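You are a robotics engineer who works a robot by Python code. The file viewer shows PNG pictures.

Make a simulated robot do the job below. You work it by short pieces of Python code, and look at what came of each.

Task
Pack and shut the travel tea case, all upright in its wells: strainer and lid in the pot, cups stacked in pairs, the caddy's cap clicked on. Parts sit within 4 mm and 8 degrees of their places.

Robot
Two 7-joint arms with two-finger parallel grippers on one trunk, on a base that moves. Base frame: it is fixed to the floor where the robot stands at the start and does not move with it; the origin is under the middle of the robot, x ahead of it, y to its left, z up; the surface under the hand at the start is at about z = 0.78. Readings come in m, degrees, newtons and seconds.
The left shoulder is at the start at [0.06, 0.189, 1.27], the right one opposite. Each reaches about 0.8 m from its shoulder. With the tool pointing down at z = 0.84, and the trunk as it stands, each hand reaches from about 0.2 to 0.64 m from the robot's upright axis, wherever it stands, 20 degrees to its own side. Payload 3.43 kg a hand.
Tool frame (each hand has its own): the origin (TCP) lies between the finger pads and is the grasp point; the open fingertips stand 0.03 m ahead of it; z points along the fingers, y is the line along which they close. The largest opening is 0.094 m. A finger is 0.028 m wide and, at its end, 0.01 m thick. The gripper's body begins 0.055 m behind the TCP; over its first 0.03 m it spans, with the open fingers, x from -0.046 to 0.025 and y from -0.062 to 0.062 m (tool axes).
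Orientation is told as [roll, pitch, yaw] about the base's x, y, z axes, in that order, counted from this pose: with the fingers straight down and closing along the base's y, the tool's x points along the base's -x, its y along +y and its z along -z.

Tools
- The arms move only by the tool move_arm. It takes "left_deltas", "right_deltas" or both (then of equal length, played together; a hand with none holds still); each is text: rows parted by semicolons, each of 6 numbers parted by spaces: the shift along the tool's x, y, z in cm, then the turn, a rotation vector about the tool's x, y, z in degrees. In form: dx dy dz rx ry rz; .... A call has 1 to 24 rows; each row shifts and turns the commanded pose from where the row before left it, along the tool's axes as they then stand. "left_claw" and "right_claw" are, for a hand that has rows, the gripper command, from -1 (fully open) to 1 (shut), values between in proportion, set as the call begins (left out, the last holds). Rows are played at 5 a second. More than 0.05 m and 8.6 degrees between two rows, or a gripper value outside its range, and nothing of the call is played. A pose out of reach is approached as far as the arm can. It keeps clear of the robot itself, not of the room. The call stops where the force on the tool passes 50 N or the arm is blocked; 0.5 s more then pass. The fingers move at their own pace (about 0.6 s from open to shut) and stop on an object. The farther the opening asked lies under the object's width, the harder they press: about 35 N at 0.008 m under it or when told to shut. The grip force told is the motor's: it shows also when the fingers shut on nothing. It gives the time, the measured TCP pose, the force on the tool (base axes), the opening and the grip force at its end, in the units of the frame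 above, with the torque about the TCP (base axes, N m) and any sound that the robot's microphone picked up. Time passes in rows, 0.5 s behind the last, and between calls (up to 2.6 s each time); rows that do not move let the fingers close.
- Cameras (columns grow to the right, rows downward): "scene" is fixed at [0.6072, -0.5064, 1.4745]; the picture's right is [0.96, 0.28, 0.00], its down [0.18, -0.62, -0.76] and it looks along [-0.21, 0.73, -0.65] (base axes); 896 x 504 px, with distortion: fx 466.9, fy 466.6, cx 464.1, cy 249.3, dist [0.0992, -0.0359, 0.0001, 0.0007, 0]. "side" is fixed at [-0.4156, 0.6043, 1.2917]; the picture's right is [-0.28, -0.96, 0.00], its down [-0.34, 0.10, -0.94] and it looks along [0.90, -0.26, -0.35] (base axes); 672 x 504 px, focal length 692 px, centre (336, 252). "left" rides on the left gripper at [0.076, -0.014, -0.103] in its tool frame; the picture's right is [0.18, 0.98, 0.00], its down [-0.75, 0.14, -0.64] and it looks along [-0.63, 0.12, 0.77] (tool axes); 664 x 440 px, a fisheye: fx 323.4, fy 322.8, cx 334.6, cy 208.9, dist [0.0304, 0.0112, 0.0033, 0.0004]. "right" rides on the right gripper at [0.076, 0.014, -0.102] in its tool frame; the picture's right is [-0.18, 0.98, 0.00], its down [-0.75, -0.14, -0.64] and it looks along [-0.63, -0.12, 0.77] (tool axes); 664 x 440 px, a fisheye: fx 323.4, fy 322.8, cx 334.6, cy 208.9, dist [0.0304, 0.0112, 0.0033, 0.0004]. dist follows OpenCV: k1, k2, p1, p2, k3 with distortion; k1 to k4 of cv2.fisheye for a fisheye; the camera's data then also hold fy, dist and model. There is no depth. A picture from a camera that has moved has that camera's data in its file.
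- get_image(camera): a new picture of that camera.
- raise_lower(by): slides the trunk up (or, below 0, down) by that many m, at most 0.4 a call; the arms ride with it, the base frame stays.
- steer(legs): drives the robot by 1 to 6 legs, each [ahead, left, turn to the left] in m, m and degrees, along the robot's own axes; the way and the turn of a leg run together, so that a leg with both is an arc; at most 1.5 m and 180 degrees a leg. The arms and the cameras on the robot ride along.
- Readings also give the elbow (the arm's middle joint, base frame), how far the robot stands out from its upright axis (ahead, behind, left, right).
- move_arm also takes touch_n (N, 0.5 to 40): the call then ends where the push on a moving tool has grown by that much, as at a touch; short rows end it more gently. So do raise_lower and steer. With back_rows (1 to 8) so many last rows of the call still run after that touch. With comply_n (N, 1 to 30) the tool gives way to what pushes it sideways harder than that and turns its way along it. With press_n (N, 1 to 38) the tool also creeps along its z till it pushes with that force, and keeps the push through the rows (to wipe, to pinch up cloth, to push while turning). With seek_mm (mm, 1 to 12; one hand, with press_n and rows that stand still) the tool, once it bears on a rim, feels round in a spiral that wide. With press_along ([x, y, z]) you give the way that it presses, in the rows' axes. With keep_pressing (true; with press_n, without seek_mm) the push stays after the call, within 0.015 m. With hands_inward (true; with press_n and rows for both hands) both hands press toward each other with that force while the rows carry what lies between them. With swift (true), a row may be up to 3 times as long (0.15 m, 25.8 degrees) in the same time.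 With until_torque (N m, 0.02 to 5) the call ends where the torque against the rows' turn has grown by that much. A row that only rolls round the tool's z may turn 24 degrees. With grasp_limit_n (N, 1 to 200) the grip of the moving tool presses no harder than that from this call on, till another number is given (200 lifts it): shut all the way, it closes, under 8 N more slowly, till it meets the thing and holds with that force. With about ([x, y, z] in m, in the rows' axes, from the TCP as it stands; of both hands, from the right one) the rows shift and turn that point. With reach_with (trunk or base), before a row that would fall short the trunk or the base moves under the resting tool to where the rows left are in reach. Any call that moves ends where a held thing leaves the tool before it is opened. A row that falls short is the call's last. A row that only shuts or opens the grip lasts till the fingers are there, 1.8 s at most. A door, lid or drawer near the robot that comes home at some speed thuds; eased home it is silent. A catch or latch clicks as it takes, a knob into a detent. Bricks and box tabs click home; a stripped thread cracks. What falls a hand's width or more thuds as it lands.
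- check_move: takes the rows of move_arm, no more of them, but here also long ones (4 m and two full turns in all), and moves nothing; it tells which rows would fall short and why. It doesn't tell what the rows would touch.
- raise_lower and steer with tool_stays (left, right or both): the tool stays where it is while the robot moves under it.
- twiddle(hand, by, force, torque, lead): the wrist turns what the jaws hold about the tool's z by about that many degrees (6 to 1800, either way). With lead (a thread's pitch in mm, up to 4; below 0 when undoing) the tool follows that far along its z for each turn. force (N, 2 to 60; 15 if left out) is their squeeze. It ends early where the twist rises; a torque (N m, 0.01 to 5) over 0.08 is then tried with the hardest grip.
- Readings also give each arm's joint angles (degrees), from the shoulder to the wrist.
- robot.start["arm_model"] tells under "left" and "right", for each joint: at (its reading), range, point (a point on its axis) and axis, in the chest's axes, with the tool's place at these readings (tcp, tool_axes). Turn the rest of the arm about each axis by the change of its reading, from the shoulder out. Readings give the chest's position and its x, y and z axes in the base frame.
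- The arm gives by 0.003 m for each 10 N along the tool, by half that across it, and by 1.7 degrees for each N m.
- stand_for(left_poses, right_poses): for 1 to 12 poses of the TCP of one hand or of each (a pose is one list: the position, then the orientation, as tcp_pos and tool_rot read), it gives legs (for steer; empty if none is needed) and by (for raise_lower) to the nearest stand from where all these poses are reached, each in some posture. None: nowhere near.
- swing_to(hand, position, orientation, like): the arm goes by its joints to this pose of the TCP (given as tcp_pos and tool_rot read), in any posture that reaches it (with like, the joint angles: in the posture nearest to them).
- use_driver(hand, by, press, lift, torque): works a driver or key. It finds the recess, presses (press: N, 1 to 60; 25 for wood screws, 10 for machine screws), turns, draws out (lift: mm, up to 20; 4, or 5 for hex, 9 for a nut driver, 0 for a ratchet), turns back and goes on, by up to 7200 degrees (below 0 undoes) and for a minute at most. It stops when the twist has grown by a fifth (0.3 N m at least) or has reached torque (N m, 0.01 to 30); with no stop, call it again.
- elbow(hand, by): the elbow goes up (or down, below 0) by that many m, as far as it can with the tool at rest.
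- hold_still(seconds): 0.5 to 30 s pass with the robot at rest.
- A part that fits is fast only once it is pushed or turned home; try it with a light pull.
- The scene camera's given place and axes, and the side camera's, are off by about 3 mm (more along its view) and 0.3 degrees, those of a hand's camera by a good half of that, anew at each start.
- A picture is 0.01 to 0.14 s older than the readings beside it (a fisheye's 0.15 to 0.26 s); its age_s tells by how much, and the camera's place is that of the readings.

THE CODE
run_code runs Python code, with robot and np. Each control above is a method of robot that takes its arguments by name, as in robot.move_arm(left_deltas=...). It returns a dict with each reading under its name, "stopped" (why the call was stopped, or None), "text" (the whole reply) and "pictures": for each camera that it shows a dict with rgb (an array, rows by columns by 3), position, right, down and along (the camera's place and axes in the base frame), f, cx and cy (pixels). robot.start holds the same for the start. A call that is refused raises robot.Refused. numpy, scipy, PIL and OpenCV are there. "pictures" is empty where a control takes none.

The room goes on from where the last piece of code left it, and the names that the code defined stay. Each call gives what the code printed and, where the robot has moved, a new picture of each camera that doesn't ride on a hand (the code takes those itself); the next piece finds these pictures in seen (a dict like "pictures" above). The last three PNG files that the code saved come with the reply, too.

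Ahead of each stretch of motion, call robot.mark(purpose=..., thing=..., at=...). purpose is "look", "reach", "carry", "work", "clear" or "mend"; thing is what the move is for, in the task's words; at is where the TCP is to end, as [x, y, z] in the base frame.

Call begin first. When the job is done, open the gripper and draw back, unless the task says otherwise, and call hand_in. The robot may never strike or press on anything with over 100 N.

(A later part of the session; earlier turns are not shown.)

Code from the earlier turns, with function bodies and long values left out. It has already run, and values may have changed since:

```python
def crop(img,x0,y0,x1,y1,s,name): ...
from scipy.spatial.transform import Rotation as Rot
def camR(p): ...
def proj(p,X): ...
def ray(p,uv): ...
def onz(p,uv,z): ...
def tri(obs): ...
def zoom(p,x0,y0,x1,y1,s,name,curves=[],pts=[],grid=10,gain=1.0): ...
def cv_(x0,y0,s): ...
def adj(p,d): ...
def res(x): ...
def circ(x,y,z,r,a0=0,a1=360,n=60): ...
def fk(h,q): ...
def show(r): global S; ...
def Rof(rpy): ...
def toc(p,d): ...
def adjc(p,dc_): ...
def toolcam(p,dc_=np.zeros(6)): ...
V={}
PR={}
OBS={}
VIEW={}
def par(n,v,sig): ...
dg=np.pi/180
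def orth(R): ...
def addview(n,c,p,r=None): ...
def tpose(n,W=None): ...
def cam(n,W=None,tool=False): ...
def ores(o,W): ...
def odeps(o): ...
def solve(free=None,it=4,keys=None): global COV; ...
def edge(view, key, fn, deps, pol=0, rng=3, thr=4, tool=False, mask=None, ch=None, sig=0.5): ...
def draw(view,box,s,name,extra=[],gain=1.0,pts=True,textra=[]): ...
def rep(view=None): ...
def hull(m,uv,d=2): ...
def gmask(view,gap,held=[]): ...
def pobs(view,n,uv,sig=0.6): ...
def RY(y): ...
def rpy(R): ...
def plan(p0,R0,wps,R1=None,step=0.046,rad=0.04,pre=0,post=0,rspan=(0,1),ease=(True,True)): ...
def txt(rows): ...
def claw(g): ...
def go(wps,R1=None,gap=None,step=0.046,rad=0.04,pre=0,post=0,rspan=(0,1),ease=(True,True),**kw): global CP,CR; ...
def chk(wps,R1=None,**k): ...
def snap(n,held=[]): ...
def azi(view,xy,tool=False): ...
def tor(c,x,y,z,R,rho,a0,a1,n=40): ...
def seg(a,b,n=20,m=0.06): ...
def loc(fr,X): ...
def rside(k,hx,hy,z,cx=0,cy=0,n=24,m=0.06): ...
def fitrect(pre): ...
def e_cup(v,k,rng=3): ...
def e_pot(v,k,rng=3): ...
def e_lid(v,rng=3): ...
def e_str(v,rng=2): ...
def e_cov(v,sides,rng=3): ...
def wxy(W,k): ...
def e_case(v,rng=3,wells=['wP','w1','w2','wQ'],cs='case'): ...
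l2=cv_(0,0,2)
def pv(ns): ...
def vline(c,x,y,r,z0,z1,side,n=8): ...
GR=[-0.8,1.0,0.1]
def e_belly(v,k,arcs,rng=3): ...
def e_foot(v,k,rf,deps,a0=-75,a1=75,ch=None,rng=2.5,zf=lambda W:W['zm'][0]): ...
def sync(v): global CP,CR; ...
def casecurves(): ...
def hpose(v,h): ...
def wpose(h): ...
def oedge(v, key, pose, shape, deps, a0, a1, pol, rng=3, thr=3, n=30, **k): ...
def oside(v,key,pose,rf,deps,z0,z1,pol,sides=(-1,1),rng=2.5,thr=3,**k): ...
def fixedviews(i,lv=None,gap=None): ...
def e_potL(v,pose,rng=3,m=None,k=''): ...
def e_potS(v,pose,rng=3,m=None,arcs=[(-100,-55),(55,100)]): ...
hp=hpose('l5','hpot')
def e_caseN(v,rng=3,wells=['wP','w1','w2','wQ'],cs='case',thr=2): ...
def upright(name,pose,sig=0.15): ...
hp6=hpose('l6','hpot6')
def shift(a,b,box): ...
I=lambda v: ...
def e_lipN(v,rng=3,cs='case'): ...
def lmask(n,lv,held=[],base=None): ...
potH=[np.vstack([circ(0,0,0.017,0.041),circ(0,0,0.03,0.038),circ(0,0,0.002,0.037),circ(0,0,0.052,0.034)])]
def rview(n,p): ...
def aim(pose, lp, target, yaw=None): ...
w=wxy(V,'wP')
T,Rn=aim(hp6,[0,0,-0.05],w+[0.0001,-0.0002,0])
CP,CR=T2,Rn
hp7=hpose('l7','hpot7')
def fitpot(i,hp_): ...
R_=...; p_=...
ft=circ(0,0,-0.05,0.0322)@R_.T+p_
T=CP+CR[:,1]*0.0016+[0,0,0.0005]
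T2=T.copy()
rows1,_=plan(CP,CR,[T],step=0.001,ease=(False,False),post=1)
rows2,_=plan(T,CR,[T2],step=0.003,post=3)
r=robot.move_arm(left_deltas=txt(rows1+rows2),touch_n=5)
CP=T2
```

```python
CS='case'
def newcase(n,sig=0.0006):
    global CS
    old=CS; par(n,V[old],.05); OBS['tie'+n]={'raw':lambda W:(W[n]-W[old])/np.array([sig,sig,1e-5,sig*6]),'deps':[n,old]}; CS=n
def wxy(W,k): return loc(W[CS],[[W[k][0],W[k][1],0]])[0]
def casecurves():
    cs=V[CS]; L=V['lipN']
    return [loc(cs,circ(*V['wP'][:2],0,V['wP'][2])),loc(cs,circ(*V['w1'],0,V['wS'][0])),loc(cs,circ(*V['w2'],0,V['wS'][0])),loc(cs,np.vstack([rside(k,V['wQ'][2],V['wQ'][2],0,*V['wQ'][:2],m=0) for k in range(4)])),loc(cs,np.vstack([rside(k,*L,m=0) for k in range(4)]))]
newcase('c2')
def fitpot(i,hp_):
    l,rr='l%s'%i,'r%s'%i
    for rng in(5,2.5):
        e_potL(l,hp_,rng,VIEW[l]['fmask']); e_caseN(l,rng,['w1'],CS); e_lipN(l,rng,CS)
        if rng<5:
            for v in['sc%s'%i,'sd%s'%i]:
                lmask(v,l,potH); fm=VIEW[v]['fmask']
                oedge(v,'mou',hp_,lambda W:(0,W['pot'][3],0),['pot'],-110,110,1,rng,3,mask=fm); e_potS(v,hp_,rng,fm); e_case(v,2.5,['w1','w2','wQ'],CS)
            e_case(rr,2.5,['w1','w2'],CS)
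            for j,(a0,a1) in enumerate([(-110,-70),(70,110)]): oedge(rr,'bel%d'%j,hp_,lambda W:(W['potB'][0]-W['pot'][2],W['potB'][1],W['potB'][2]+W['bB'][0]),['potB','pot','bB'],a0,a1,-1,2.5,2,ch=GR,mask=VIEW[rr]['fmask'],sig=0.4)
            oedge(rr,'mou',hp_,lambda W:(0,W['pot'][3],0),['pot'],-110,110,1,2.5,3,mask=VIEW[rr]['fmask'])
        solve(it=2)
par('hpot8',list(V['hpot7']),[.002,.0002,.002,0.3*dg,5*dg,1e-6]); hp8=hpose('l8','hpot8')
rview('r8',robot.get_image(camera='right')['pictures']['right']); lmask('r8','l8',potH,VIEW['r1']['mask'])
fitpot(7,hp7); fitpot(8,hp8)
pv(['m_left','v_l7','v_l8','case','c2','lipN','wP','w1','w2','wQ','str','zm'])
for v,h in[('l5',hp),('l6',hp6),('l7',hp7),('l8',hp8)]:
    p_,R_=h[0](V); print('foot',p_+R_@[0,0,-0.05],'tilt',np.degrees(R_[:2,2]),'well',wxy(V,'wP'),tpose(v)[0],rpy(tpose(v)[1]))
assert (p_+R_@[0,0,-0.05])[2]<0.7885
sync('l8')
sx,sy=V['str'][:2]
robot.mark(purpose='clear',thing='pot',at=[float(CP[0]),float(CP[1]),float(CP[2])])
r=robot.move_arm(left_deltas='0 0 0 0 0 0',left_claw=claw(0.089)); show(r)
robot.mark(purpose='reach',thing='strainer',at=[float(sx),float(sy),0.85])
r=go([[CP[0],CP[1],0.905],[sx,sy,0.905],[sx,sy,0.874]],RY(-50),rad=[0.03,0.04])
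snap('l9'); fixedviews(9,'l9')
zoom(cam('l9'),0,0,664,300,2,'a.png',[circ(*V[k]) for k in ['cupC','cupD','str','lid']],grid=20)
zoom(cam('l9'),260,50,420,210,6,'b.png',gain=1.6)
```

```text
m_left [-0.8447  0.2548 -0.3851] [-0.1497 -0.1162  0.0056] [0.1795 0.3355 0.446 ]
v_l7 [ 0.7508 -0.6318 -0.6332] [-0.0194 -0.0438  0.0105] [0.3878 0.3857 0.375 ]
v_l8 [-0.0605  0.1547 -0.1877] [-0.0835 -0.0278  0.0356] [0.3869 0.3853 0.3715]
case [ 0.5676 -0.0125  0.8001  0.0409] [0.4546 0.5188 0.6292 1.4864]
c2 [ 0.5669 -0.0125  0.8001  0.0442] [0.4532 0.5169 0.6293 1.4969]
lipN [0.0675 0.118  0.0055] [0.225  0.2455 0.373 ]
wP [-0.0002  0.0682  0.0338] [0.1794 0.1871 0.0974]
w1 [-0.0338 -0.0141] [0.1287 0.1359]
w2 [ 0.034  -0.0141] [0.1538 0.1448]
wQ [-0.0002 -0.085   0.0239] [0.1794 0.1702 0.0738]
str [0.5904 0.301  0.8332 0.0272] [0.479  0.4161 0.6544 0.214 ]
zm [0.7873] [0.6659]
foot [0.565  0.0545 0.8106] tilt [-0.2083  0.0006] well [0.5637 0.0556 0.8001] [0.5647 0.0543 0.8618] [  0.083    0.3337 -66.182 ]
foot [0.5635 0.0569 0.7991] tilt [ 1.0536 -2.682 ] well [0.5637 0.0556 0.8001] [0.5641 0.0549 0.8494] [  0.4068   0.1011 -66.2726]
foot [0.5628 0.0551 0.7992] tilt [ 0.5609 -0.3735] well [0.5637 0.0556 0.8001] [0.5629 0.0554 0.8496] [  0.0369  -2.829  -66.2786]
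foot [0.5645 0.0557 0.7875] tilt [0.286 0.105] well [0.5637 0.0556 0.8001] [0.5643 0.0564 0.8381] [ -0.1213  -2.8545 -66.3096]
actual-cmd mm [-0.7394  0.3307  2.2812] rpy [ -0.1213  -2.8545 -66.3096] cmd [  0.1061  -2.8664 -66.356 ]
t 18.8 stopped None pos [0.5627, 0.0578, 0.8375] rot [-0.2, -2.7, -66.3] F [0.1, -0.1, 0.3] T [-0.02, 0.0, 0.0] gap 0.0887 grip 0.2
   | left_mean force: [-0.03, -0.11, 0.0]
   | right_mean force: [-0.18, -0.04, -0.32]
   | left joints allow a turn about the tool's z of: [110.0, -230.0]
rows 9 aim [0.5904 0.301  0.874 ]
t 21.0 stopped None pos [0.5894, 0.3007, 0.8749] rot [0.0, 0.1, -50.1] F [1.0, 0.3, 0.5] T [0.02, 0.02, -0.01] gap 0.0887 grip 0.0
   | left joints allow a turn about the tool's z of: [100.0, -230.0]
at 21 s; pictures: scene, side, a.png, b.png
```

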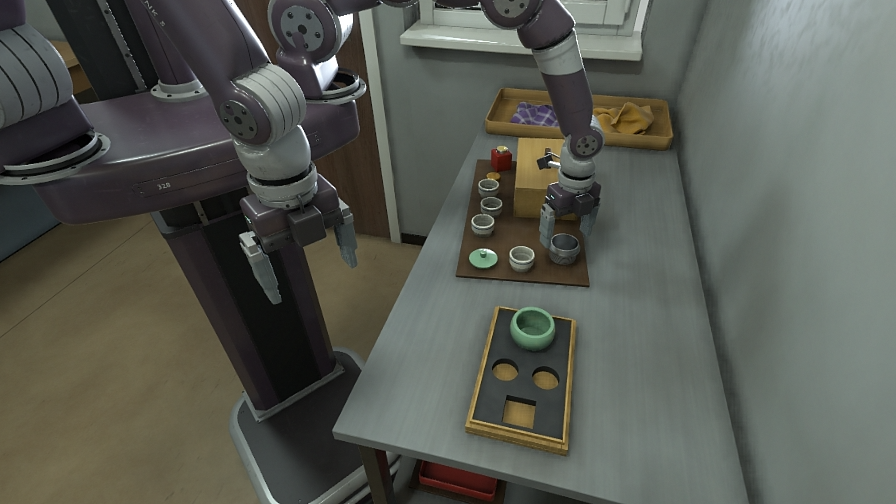

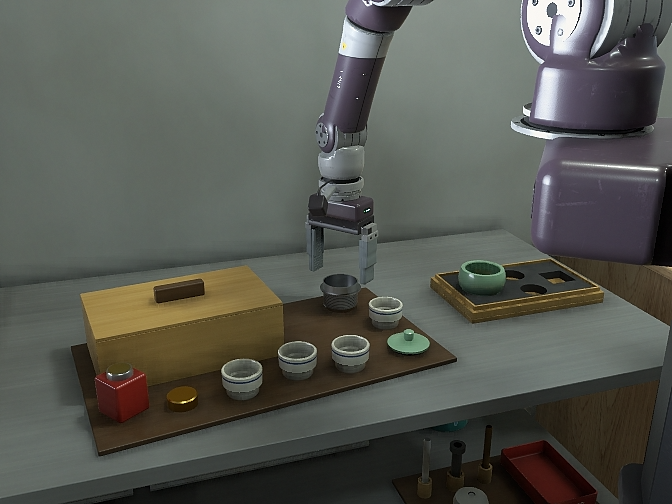

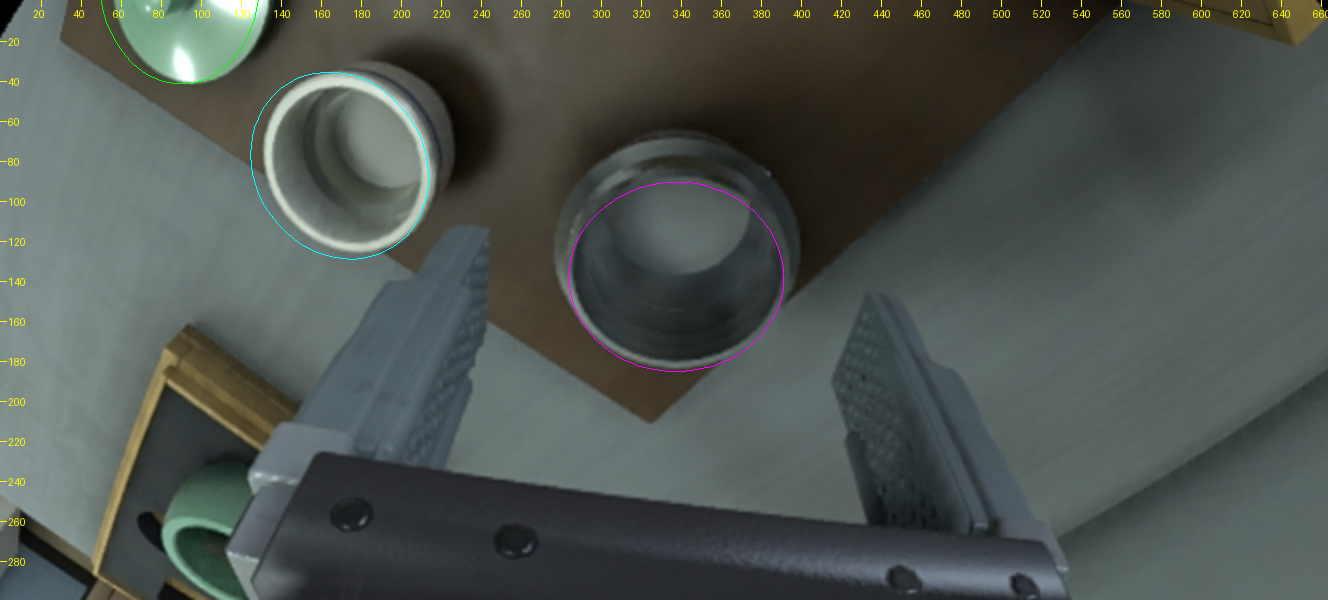

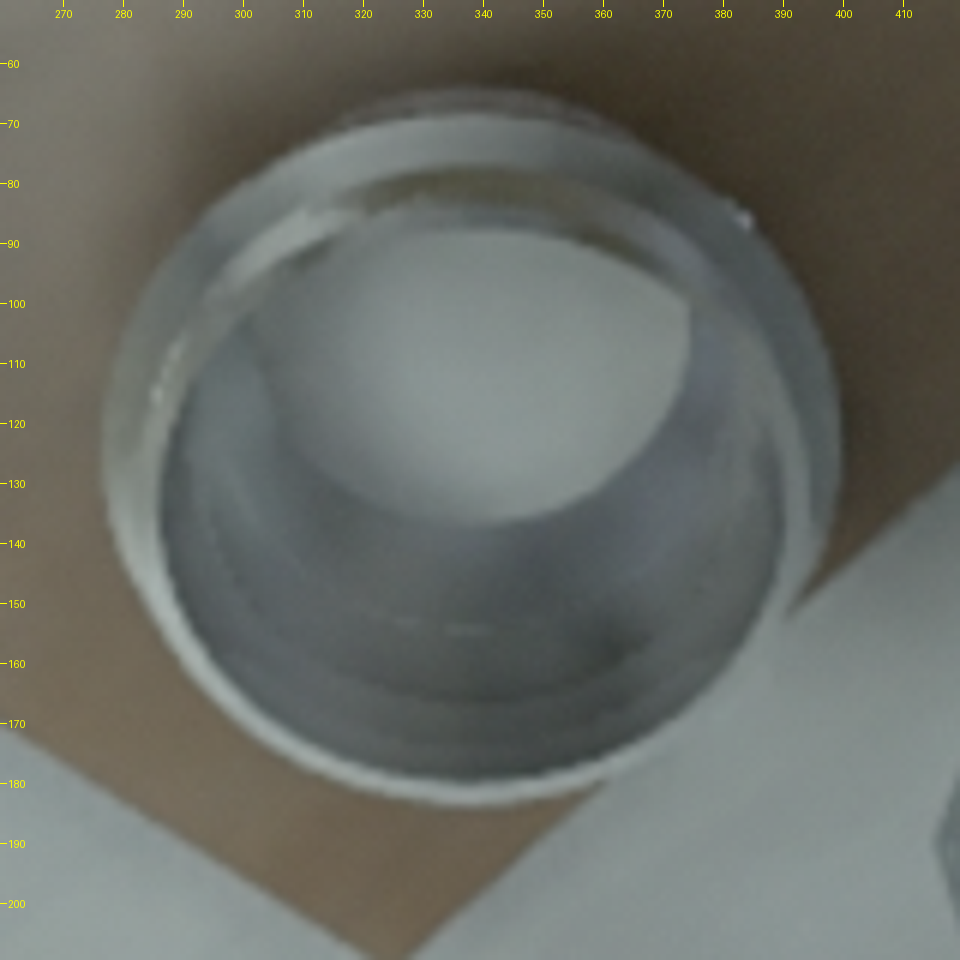

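```python
pobs('l9','mat--',l2(60,41)); pobs('l9','mat+-',l2(651,424))
par('strS',[-0.0105,0.0338,0.0268],[.002,.001,.001])  # flange z, flange r, inner r
spose=((lambda W:(W['str'][:3],np.eye(3))),['str'])
def e_strL(v,pose,rng=3,m=None,k=''):
    oedge(v,k+'sfl',pose,lambda W:(*W['strS'][:2],0),['strS'],-105,105,-1,rng,2,n=50,ch=[0,.3,.7],mask=m)
    oedge(v,k+'sin',pose,lambda W:(0,W['strS'][2],0),['strS'],75,285,1,rng,2,n=50,mask=m)
    oedge(v,k+'sinn',pose,lambda W:(0,W['strS'][2],0),['strS'],-40,40,0,rng,2,n=20,mask=m)
def e_mat(v,rng=3):
    for a_,b_ in[('mat--','mat+-'),('mat-+','mat--')]: edge(v,a_+b_,lambda W,a_=a_,b_=b_:seg(W[a_],W[b_],40,.03),[a_,b_],1,rng,4,ch=[0,.3,.7])
for rng in(6,3,2.5):
    e_cup('l9','cupD',rng); e_lid('l9',rng)
    if rng<5:
        for v in['l9','l3','l2','l1']: e_strL(v,spose,rng)
        for v in['sd2','sc2']: oedge(v,'sfl',spose,lambda W:(*W['strS'][:2],0),['strS'],-70,70,-1,2,2)
    solve(it=2)
rep('l9'); pv(['m_left','v_l9','str','strS','strF','zm','lid','cupD'])
draw('l9',(260,50,420,210),6,'a.png',gain=1.6); draw('l3',(250,180,380,260),8,'b.png',gain=1.6); draw('sd2',(310,265,370,320),16,'c.png',gain=1.8,pts=False)
```

```text
mat--:1/0.68 mat+-:1/0.38 cupDo:40/0.26 cupDi:40/0.06 lide:26/0.08 sfl:50/0.15 sin:50/0.16 sinn:19/0.15
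m_left [-0.8265  0.3191 -0.5545] [-0.1537 -0.1279  0.0077] [0.1755 0.3313 0.4456]
v_l9 [-0.4355 -0.1008  4.6022] [-0.0591  0.0525 -0.1322] [0.3682 0.3536 0.3897]
str [0.5904 0.3008 0.8323 0.0272] [0.4187 0.3772 0.6089 0.2147]
strS [-0.0113  0.034   0.0273] [0.1894 0.0934 0.07  ]
strF [0.0284 0.7928] [0.2455 0.7003]
zm [0.7864] [0.6519]
lid [0.4257 0.2449 0.7952 0.0311] [0.3655 0.3737 0.6266 0.0745]
cupD [0.5085 0.2511 0.8199 0.0269] [ 0.3718  0.3626  0.933  20.    ]
at 21 s; pictures: a.png, b.png, c.png
```

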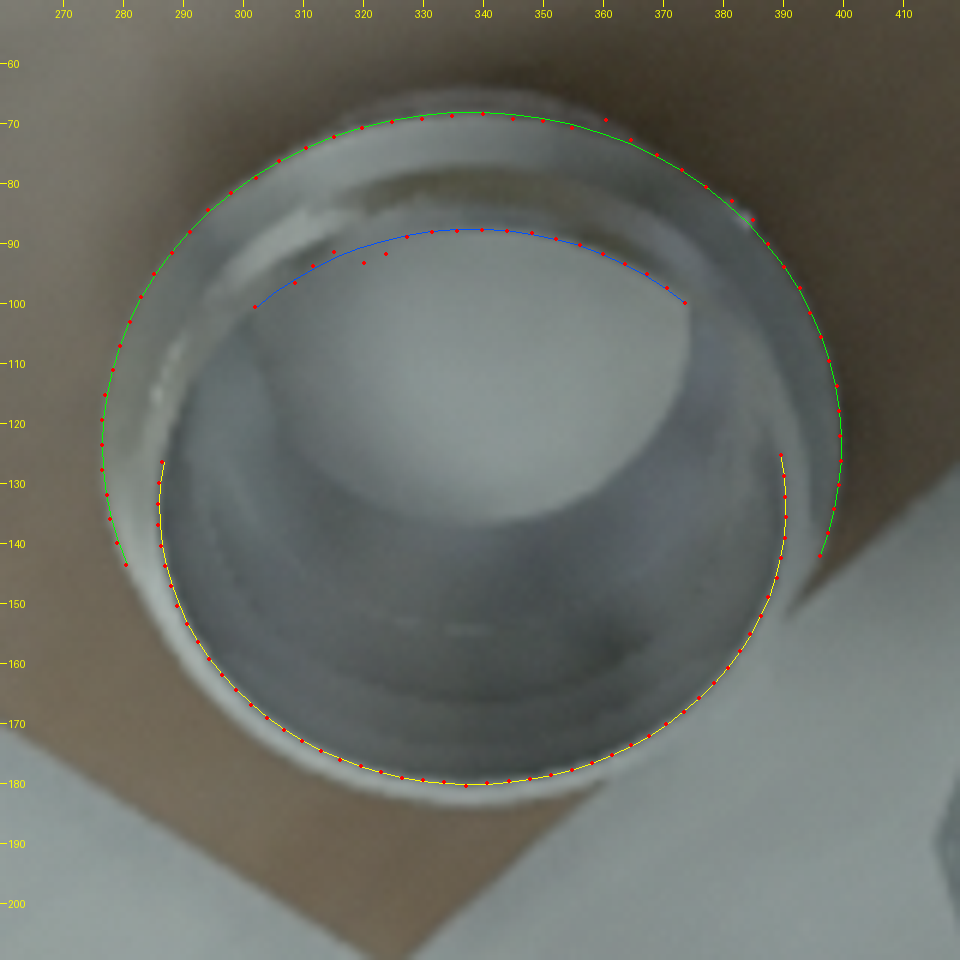

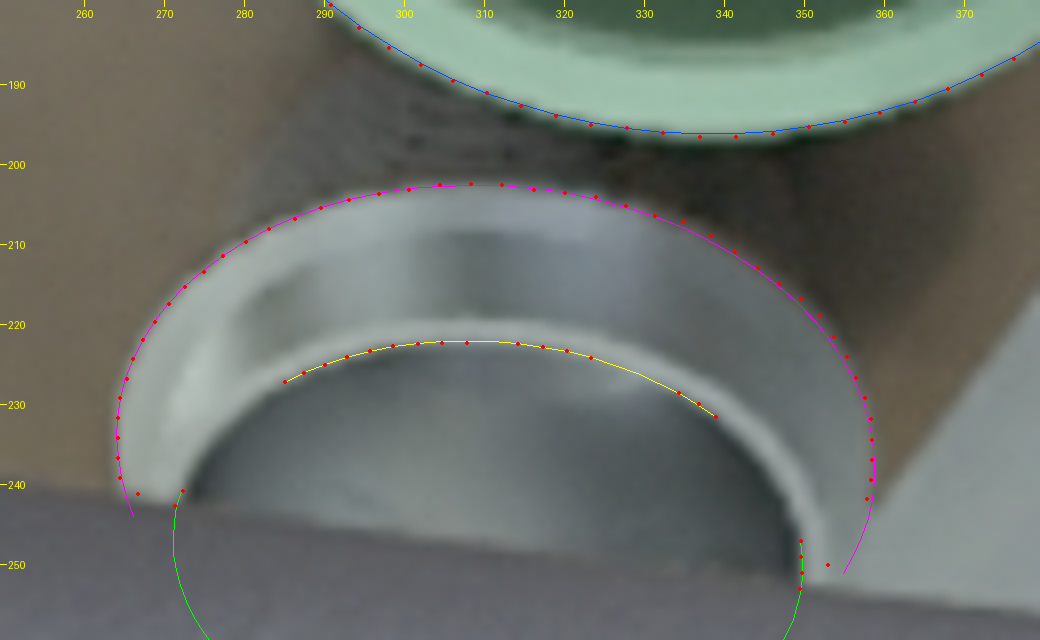

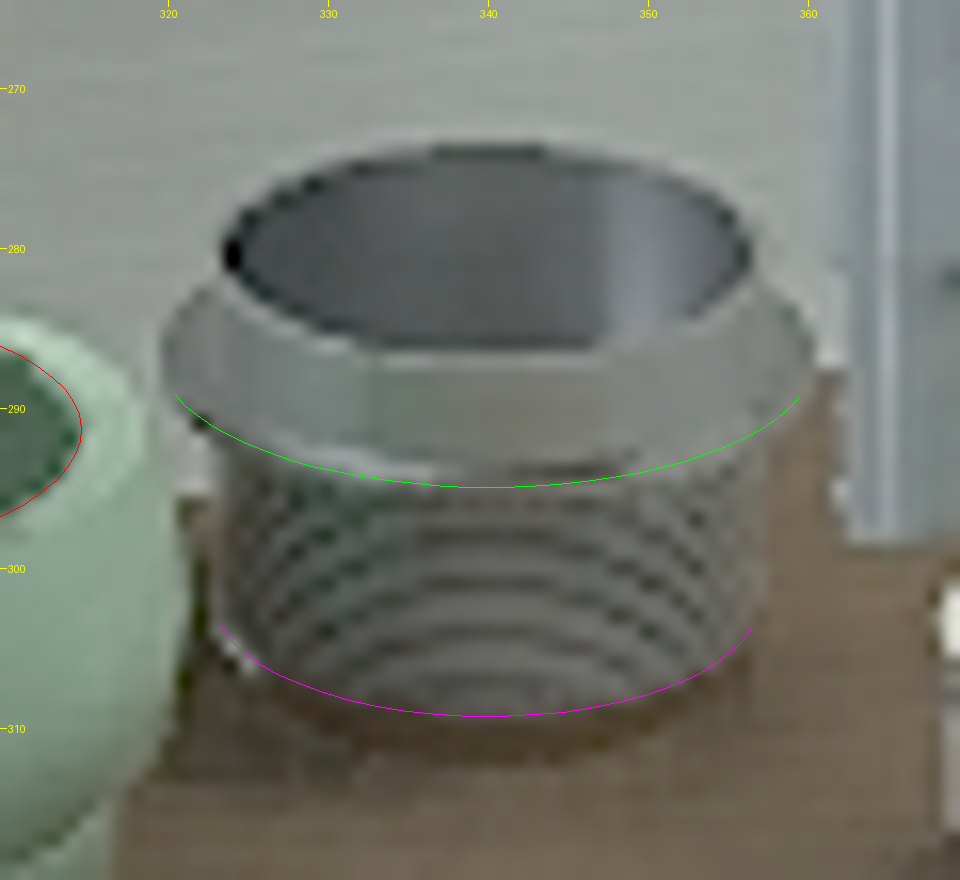

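```python
def dropview(v):
    for k in [k for k,o in OBS.items() if o.get('view')==v]: del OBS[k]
old=VIEW['l9']['p']; dropview('l9'); p=snap('l9')
print(old['position'],old['age_s'],p['position'],p['age_s'],shift(old['rgb'],p['rgb'],(260,50,420,210)),shift(old['rgb'],p['rgb'],(120,20,230,110)))
for v in['l2','l3','l5','l6','l7','l8']: PR['v_'+v][1][2]=0.003
for rng in(5,2.5):
    e_cup('l9','cupD',rng); e_lid('l9',rng); e_strL('l9',spose,min(rng,4)); e_mat('l9',rng)
    if rng<3:
        for v in['l1','l2','l3']: e_mat(v,2.5)
    solve(it=2)
rep('l9'); pv(['m_left','v_l2','v_l3','v_l5','v_l6','v_l7','v_l8','v_l9','str','strS','zm','c2']); print(tpose('l9')[0],CP)
```

```text
[0.5312 0.3499 0.9784] 0.24 [0.5312 0.3499 0.9784] 0.24 (array([-0.01, -0.  ], dtype=float32), 1.0) (array([0., 0.], dtype=float32), 1.0)
cupDo:40/0.27 cupDi:40/0.09 lide:26/0.10 sfl:50/0.15 sin:50/0.14 sinn:18/0.15 mat--mat+-:31/0.17
m_left [-0.8267  0.3608 -0.6507] [-0.1632 -0.1254  0.0201] [0.1752 0.3327 0.4473]
v_l2 [-0.5197 -0.0184 -2.2265] [ 0.0674  0.0206 -0.004 ] [0.3547 0.3372 0.5089]
v_l3 [-0.6816  0.7854 -0.6742] [-0.0874  0.1128 -0.0714] [0.3844 0.3738 0.524 ]
v_l5 [-0.0595 -0.4571 -1.0271] [-0.0544  0.1246  0.0087] [0.3749 0.3767 0.599 ]
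v_l6 [ 0.8799 -0.7434 -3.186 ] [-0.0167 -0.1012 -0.006 ] [0.374  0.3766 0.5822]
v_l7 [ 0.8789 -0.7825 -2.4846] [-0.0198 -0.0417  0.0163] [0.3754 0.3771 0.5802]
v_l8 [ 0.0706  0.0035 -2.0512] [-0.0821 -0.0242  0.0404] [0.374  0.3765 0.5765]
v_l9 [-0.4386  0.0264  3.623 ] [-0.0614  0.0058 -0.1206] [0.368  0.3527 0.528 ]
str [0.5905 0.3009 0.8312 0.0273] [0.4203 0.3773 0.7159 0.215 ]
strS [-0.0113  0.0341  0.0273] [0.1892 0.0943 0.0705]
zm [0.7853] [0.7549]
c2 [ 0.5671 -0.0128  0.7984  0.0441] [0.4401 0.5109 0.7433 1.4868]
[0.5895 0.3006 0.8789] [0.5904 0.301  0.874 ]
at 21 s; pictures: none, as the robot has not moved
```

```python
r=robot.hold_still(seconds=0.5); show(r)
PR['v_l9'][1][2]=0.01
p=snap('l10'); print(p['age_s'],shift(old['rgb'],p['rgb'],(260,50,420,210)))
for rng in(5,2.5):
    e_cup('l10','cupD',rng); e_lid('l10',rng); e_strL('l10',spose,min(rng,4)); e_mat('l10',rng)
    solve(it=2)
rep('l10'); pv(['m_left','v_l2','v_l3','v_l5','v_l6','v_l7','v_l8','v_l9','v_l10','str','strS','zm','c2']); print(tpose('l9')[0],tpose('l10')[0],CP)
```

```text
t 21.5 stopped None pos [0.5895, 0.3008, 0.8747] rot [0.1, 0.1, -50.1] F [0.3, 0.1, 0.2] T [0.02, 0.01, 0.0] gap 0.0887 grip 0.1
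   | left_mean force: [-0.07, -0.04, 0.06]
   | right_mean force: [-0.39, 0.0, -0.13]
0.251 (array([-0.8 ,  5.75], dtype=float32), 0.978)
cupDo:40/0.13 cupDi:40/0.12 lide:27/0.06 sfl:50/0.21 sin:50/0.12 sinn:17/0.12 mat--mat+-:31/0.13
m_left [-0.8372  0.1604 -0.499 ] [-0.2017 -0.1236  0.0383] [0.1736 0.3313 0.447 ]
v_l2 [-0.3821 -0.0943 -0.8576] [ 0.0518  0.0315 -0.0018] [0.3378 0.3203 0.507 ]
v_l3 [-0.5692  0.6547  0.727 ] [-0.0836  0.124  -0.0666] [0.3639 0.3544 0.5219]
v_l5 [ 0.0316 -0.4094  0.3271] [-0.0544  0.1264  0.0097] [0.3651 0.368  0.597 ]
v_l6 [ 0.9701 -0.706  -1.8479] [-0.0118 -0.0996 -0.0077] [0.3642 0.3681 0.58  ]
v_l7 [ 0.9631 -0.7418 -1.1448] [-0.0149 -0.0403  0.0159] [0.366 0.369 0.578]
v_l8 [ 0.159   0.0381 -0.7011] [-0.0769 -0.0222  0.0407] [0.3643 0.3683 0.574 ]
v_l9 [-0.427  -0.0006  5.3217] [-0.0618 -0.0407 -0.124 ] [0.3447 0.3312 0.5445]
v_l10 [-1.1062  0.2112  0.4715] [ 0.0545  0.0001 -0.007 ] [0.3424 0.3297 0.5246]
str [0.5906 0.3007 0.8326 0.0272] [0.3972 0.3581 0.7118 0.2141]
strS [-0.0113  0.0341  0.0273] [0.1695 0.0837 0.0633]
zm [0.7866] [0.7512]
c2 [ 0.5671 -0.0127  0.7997  0.0439] [0.4304 0.5037 0.7402 1.4812]
[0.5895 0.3005 0.8806] [0.5889 0.3009 0.8756] [0.5904 0.301  0.874 ]
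at 22 s; pictures: scene, side
```

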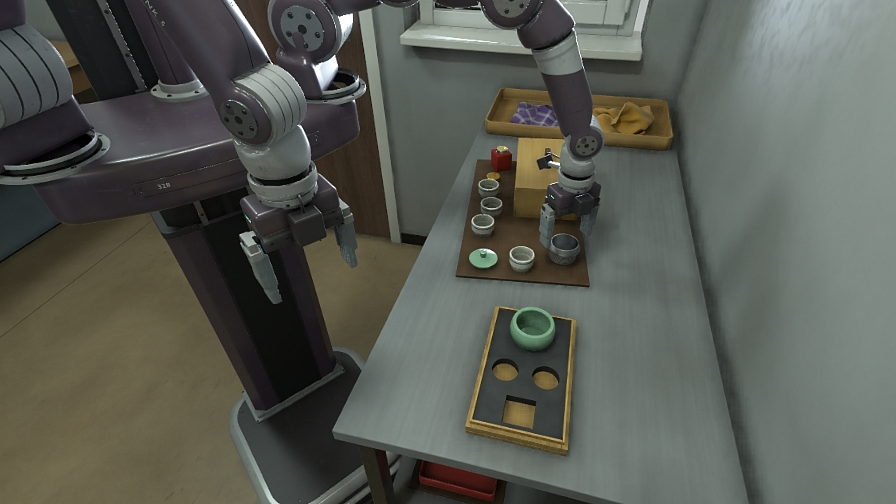

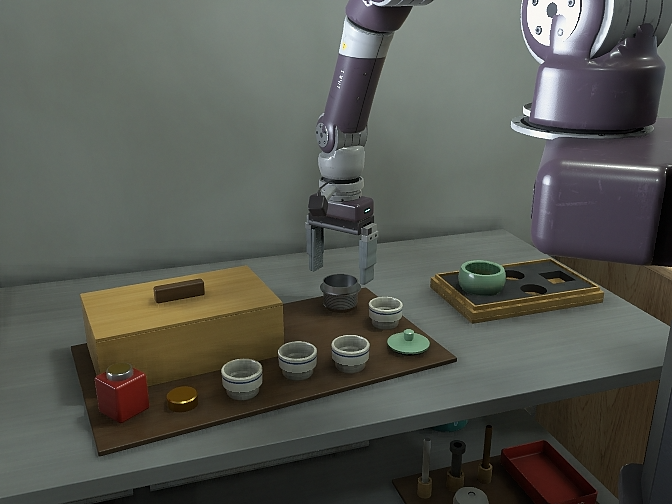

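```python
sync('l10')
sx,sy,sz=V['str'][:3]
robot.mark(purpose='reach',thing='strainer',at=[float(sx),float(sy),float(sz+0.0212)])
r=go([[sx,sy,sz+0.0212]],RY(-50),gap=0.076,step=0.012)
r=robot.move_arm(left_deltas='0 0 0 0 0 0',left_claw=1,grasp_limit_n=12); show(r)
strH=[np.vstack([circ(0,0,0.0212,0.029),circ(0,0,0.0325,0.035),circ(0,0,0.062,0.029),circ(0,0,0.067,0.025)])]
snap('l11',strH); fixedviews(11,'l11')
zoom(cam('l11'),220,40,460,240,5,'a.png',[circ(*V['str'])],gain=1.5); zoom(cam('sd11'),305,250,380,320,12,'b.png',gain=1.6)
```

```text
actual-cmd mm [-1.4793 -0.0576  1.576 ] rpy [  0.0728   0.1241 -50.1756] cmd [  0.   0. -50.]
rows 3 aim [0.5906 0.3007 0.8538]
t 22.7 stopped None pos [0.5918, 0.301, 0.8522] rot [0.1, 0.2, -49.6] F [0.0, -0.2, 0.8] T [0.02, 0.0, 0.01] gap 0.0754 grip 0.1
   | left joints allow a turn about the tool's z of: [100.0, -230.0]
t 23.9 stopped None pos [0.592, 0.3014, 0.8525] rot [-0.1, 0.2, -49.8] F [-0.6, 0.3, 0.7] T [0.0, 0.01, 0.01] gap 0.0652 grip 10.1
   | left_mean force: [0.11, -0.14, 0.21]
   | right_mean force: [-0.16, -0.04, 0.07]
   | left joints allow a turn about the tool's z of: [100.0, -230.0]
at 24 s; pictures: scene, side, a.png, b.png
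```

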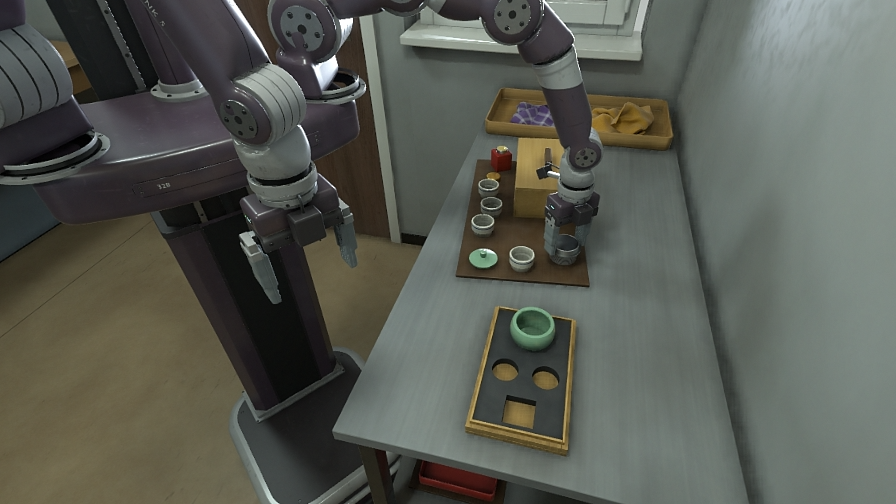

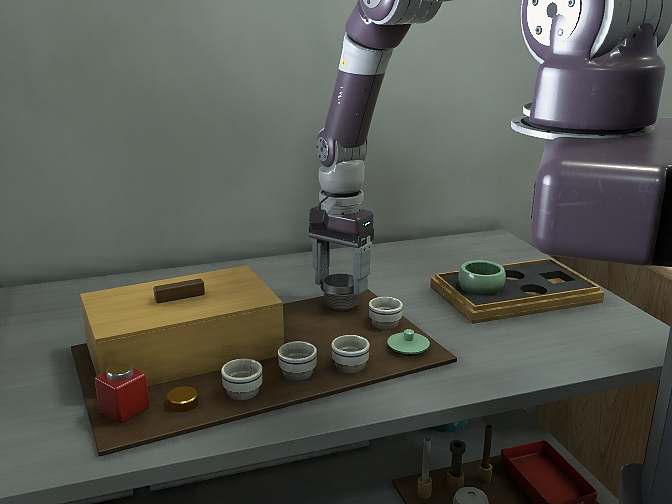

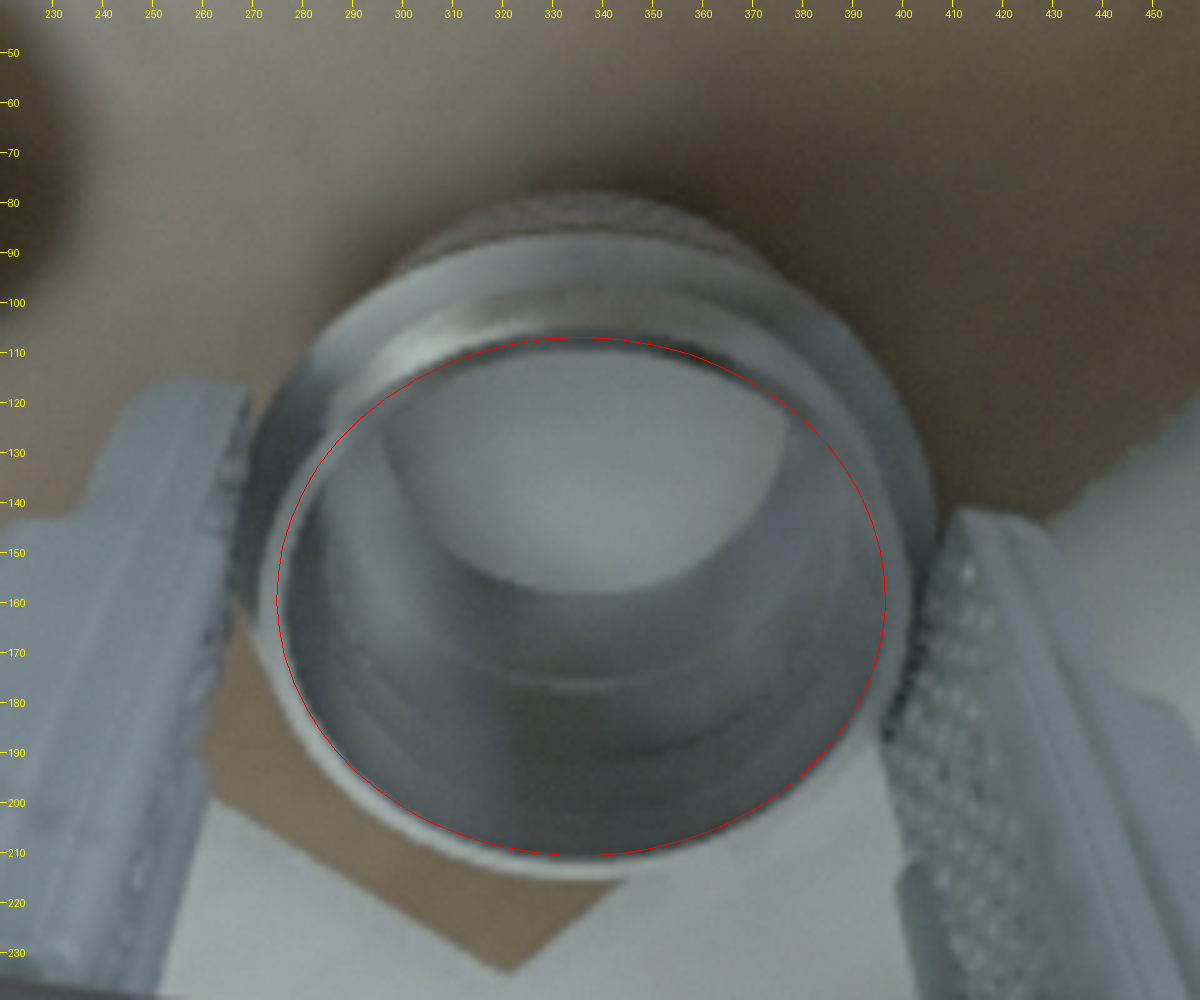

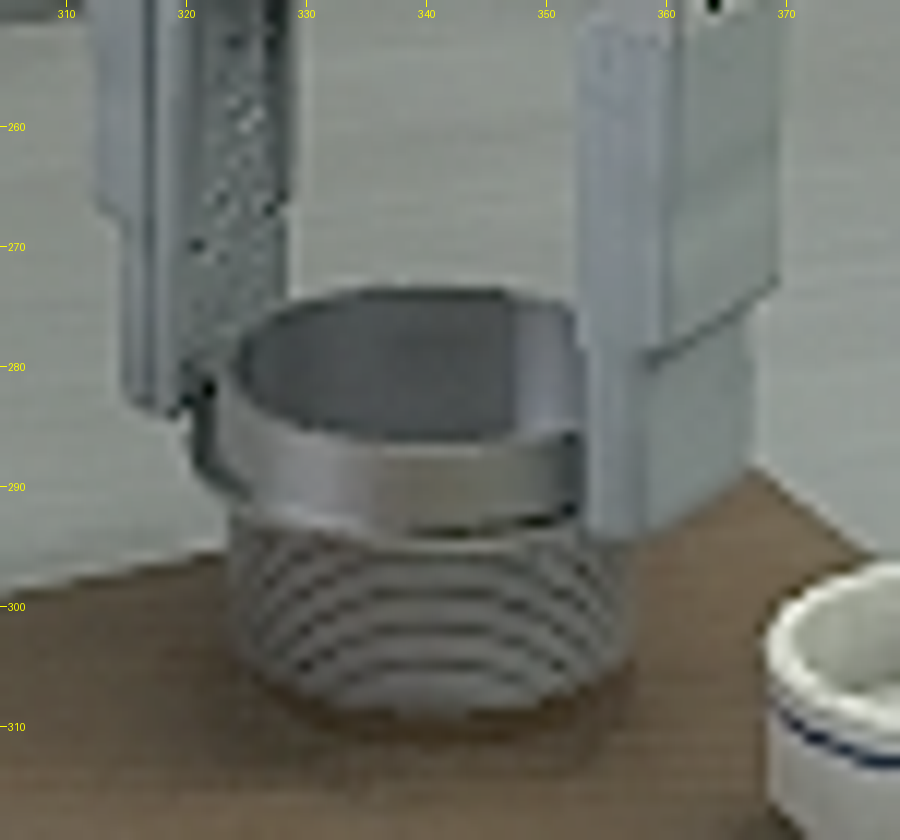

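```python
par('hs11',[0,0,0.02,0,0,0],[.003,.001,.003,2*dg,2*dg,1e-6]); hs=hpose('l11','hs11'); upright('up11',hs,0.3)
for rng in(4,2.5):
    e_cup('l11','cupD',rng); e_lid('l11',rng); e_mat('l11',rng); e_strL('l11',hs,rng,VIEW['l11']['fmask'])
    solve(it=2)
rep('l11'); pv(['v_l11','hs11','strS','str']); print(tpose('l11')[0],hs[0](V)[0])
draw('l11',(240,60,440,230),6,'a.png',gain=1.5,textra=[np.array([[-.0136,s_*.0326,0.0],[-.0136,s_*.0326,0.03],[.0136,s_*.0326,0.03],[.0136,s_*.0326,0]]) for s_ in(-1,1)]+[circ(V['hs11'][0],V['hs11'][1],V['hs11'][2]+0.01,0.0287)])
```

```text
cupDo:40/0.19 cupDi:40/0.10 lide:27/0.07 mat--mat+-:27/0.10 sfl:31/0.47 sin:48/0.10 sinn:18/0.16
v_l11 [-0.4608 -0.582   0.6032] [ 0.0213 -0.0138 -0.0152] [0.3352 0.3713 0.5237]
hs11 [-0.0011  0.0002  0.0206 -0.0002 -0.0042  0.    ] [0.2883 0.1216 0.5841 4.5092 4.1335 0.001 ]
strS [-0.0112  0.0341  0.0274] [0.1612 0.081  0.0613]
str [0.5907 0.3008 0.8324 0.0273] [0.3782 0.3438 0.6698 0.2141]
[0.591  0.3    0.8527] [0.5918 0.2994 0.8321]
at 24 s; pictures: a.png
```

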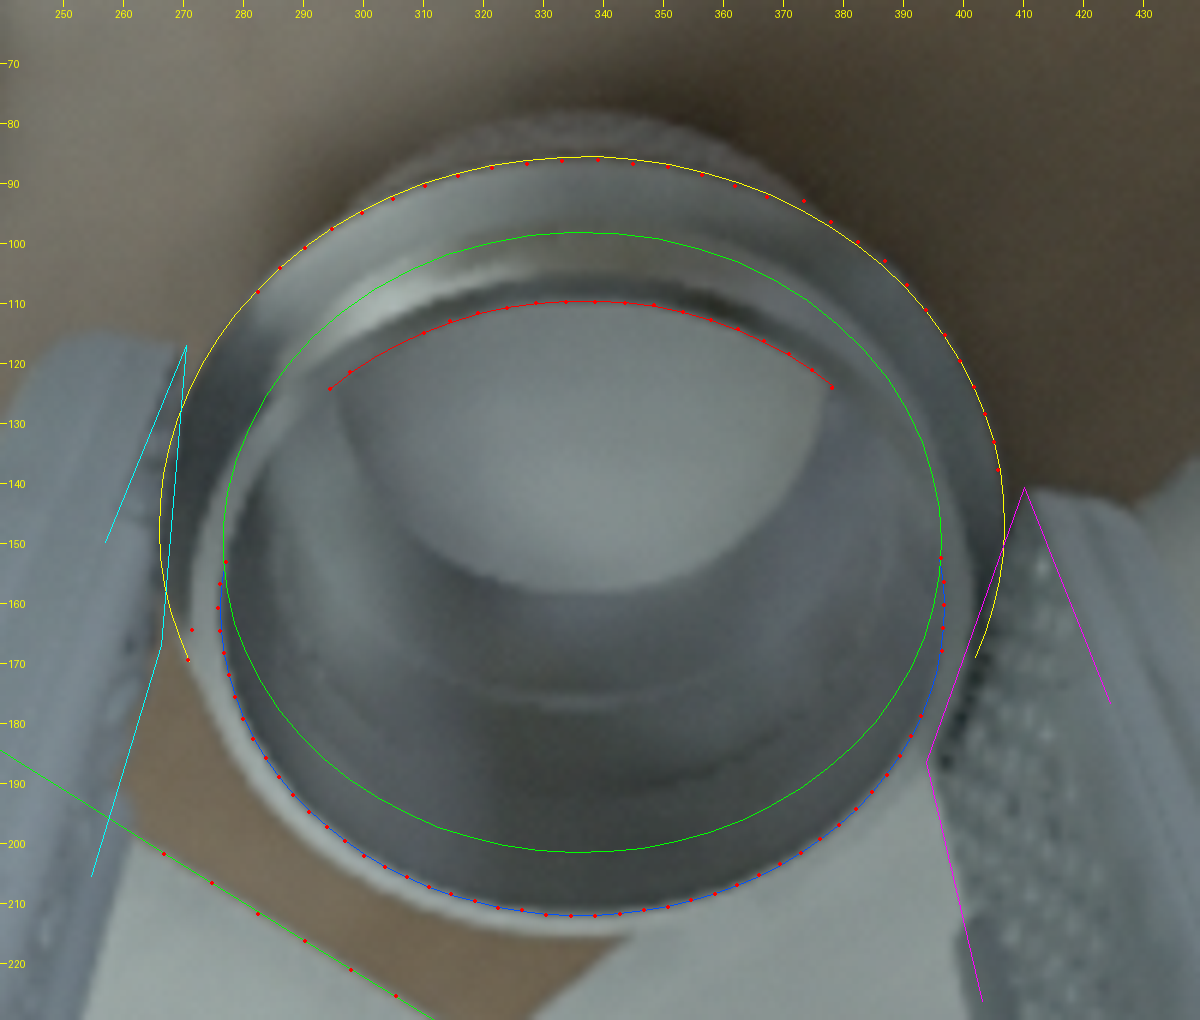

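```python
sync('l11')
T=CP+[0.0004,-0.0003,0.003]
robot.mark(purpose='mend',thing='strainer',at=[float(x) for x in T])
r=go([T],gap=0.072,step=0.004,pre=1)
r=robot.move_arm(left_deltas='0 0 0 0 0 0',left_claw=1,grasp_limit_n=12); show(r)
snap('l12',strH); fixedviews(12,'l12')
zoom(cam('l12'),240,60,440,230,6,'a.png',gain=1.5); zoom(cam('sd12'),305,250,380,320,12,'b.png',gain=1.6)
```

```text
actual-cmd mm [ 0.3645 -0.6926 -1.1091] rpy [ -0.0722   0.1571 -49.7551] cmd [  0.   0. -50.]
rows 2 aim [0.5914 0.2997 0.8557]
t 24.9 stopped None pos [0.5916, 0.3006, 0.8562] rot [0.3, 0.1, -49.8] F [-0.5, -0.4, 1.0] T [-0.01, 0.03, -0.01] gap 0.0724 grip 0.1
   | left joints allow a turn about the tool's z of: [100.0, -230.0]
t 26.5 stopped None pos [0.5921, 0.3001, 0.856] rot [-0.1, 0.2, -49.7] F [-0.4, -0.5, 1.1] T [-0.01, 0.04, 0.0] gap 0.0563 grip 10.5
   | left_mean force: [0.03, -0.02, 0.1]
   | right_mean force: [-0.04, -0.03, 0.01]
   | left joints allow a turn about the tool's z of: [100.0, -230.0]
at 27 s; pictures: scene, side, a.png, b.png
```

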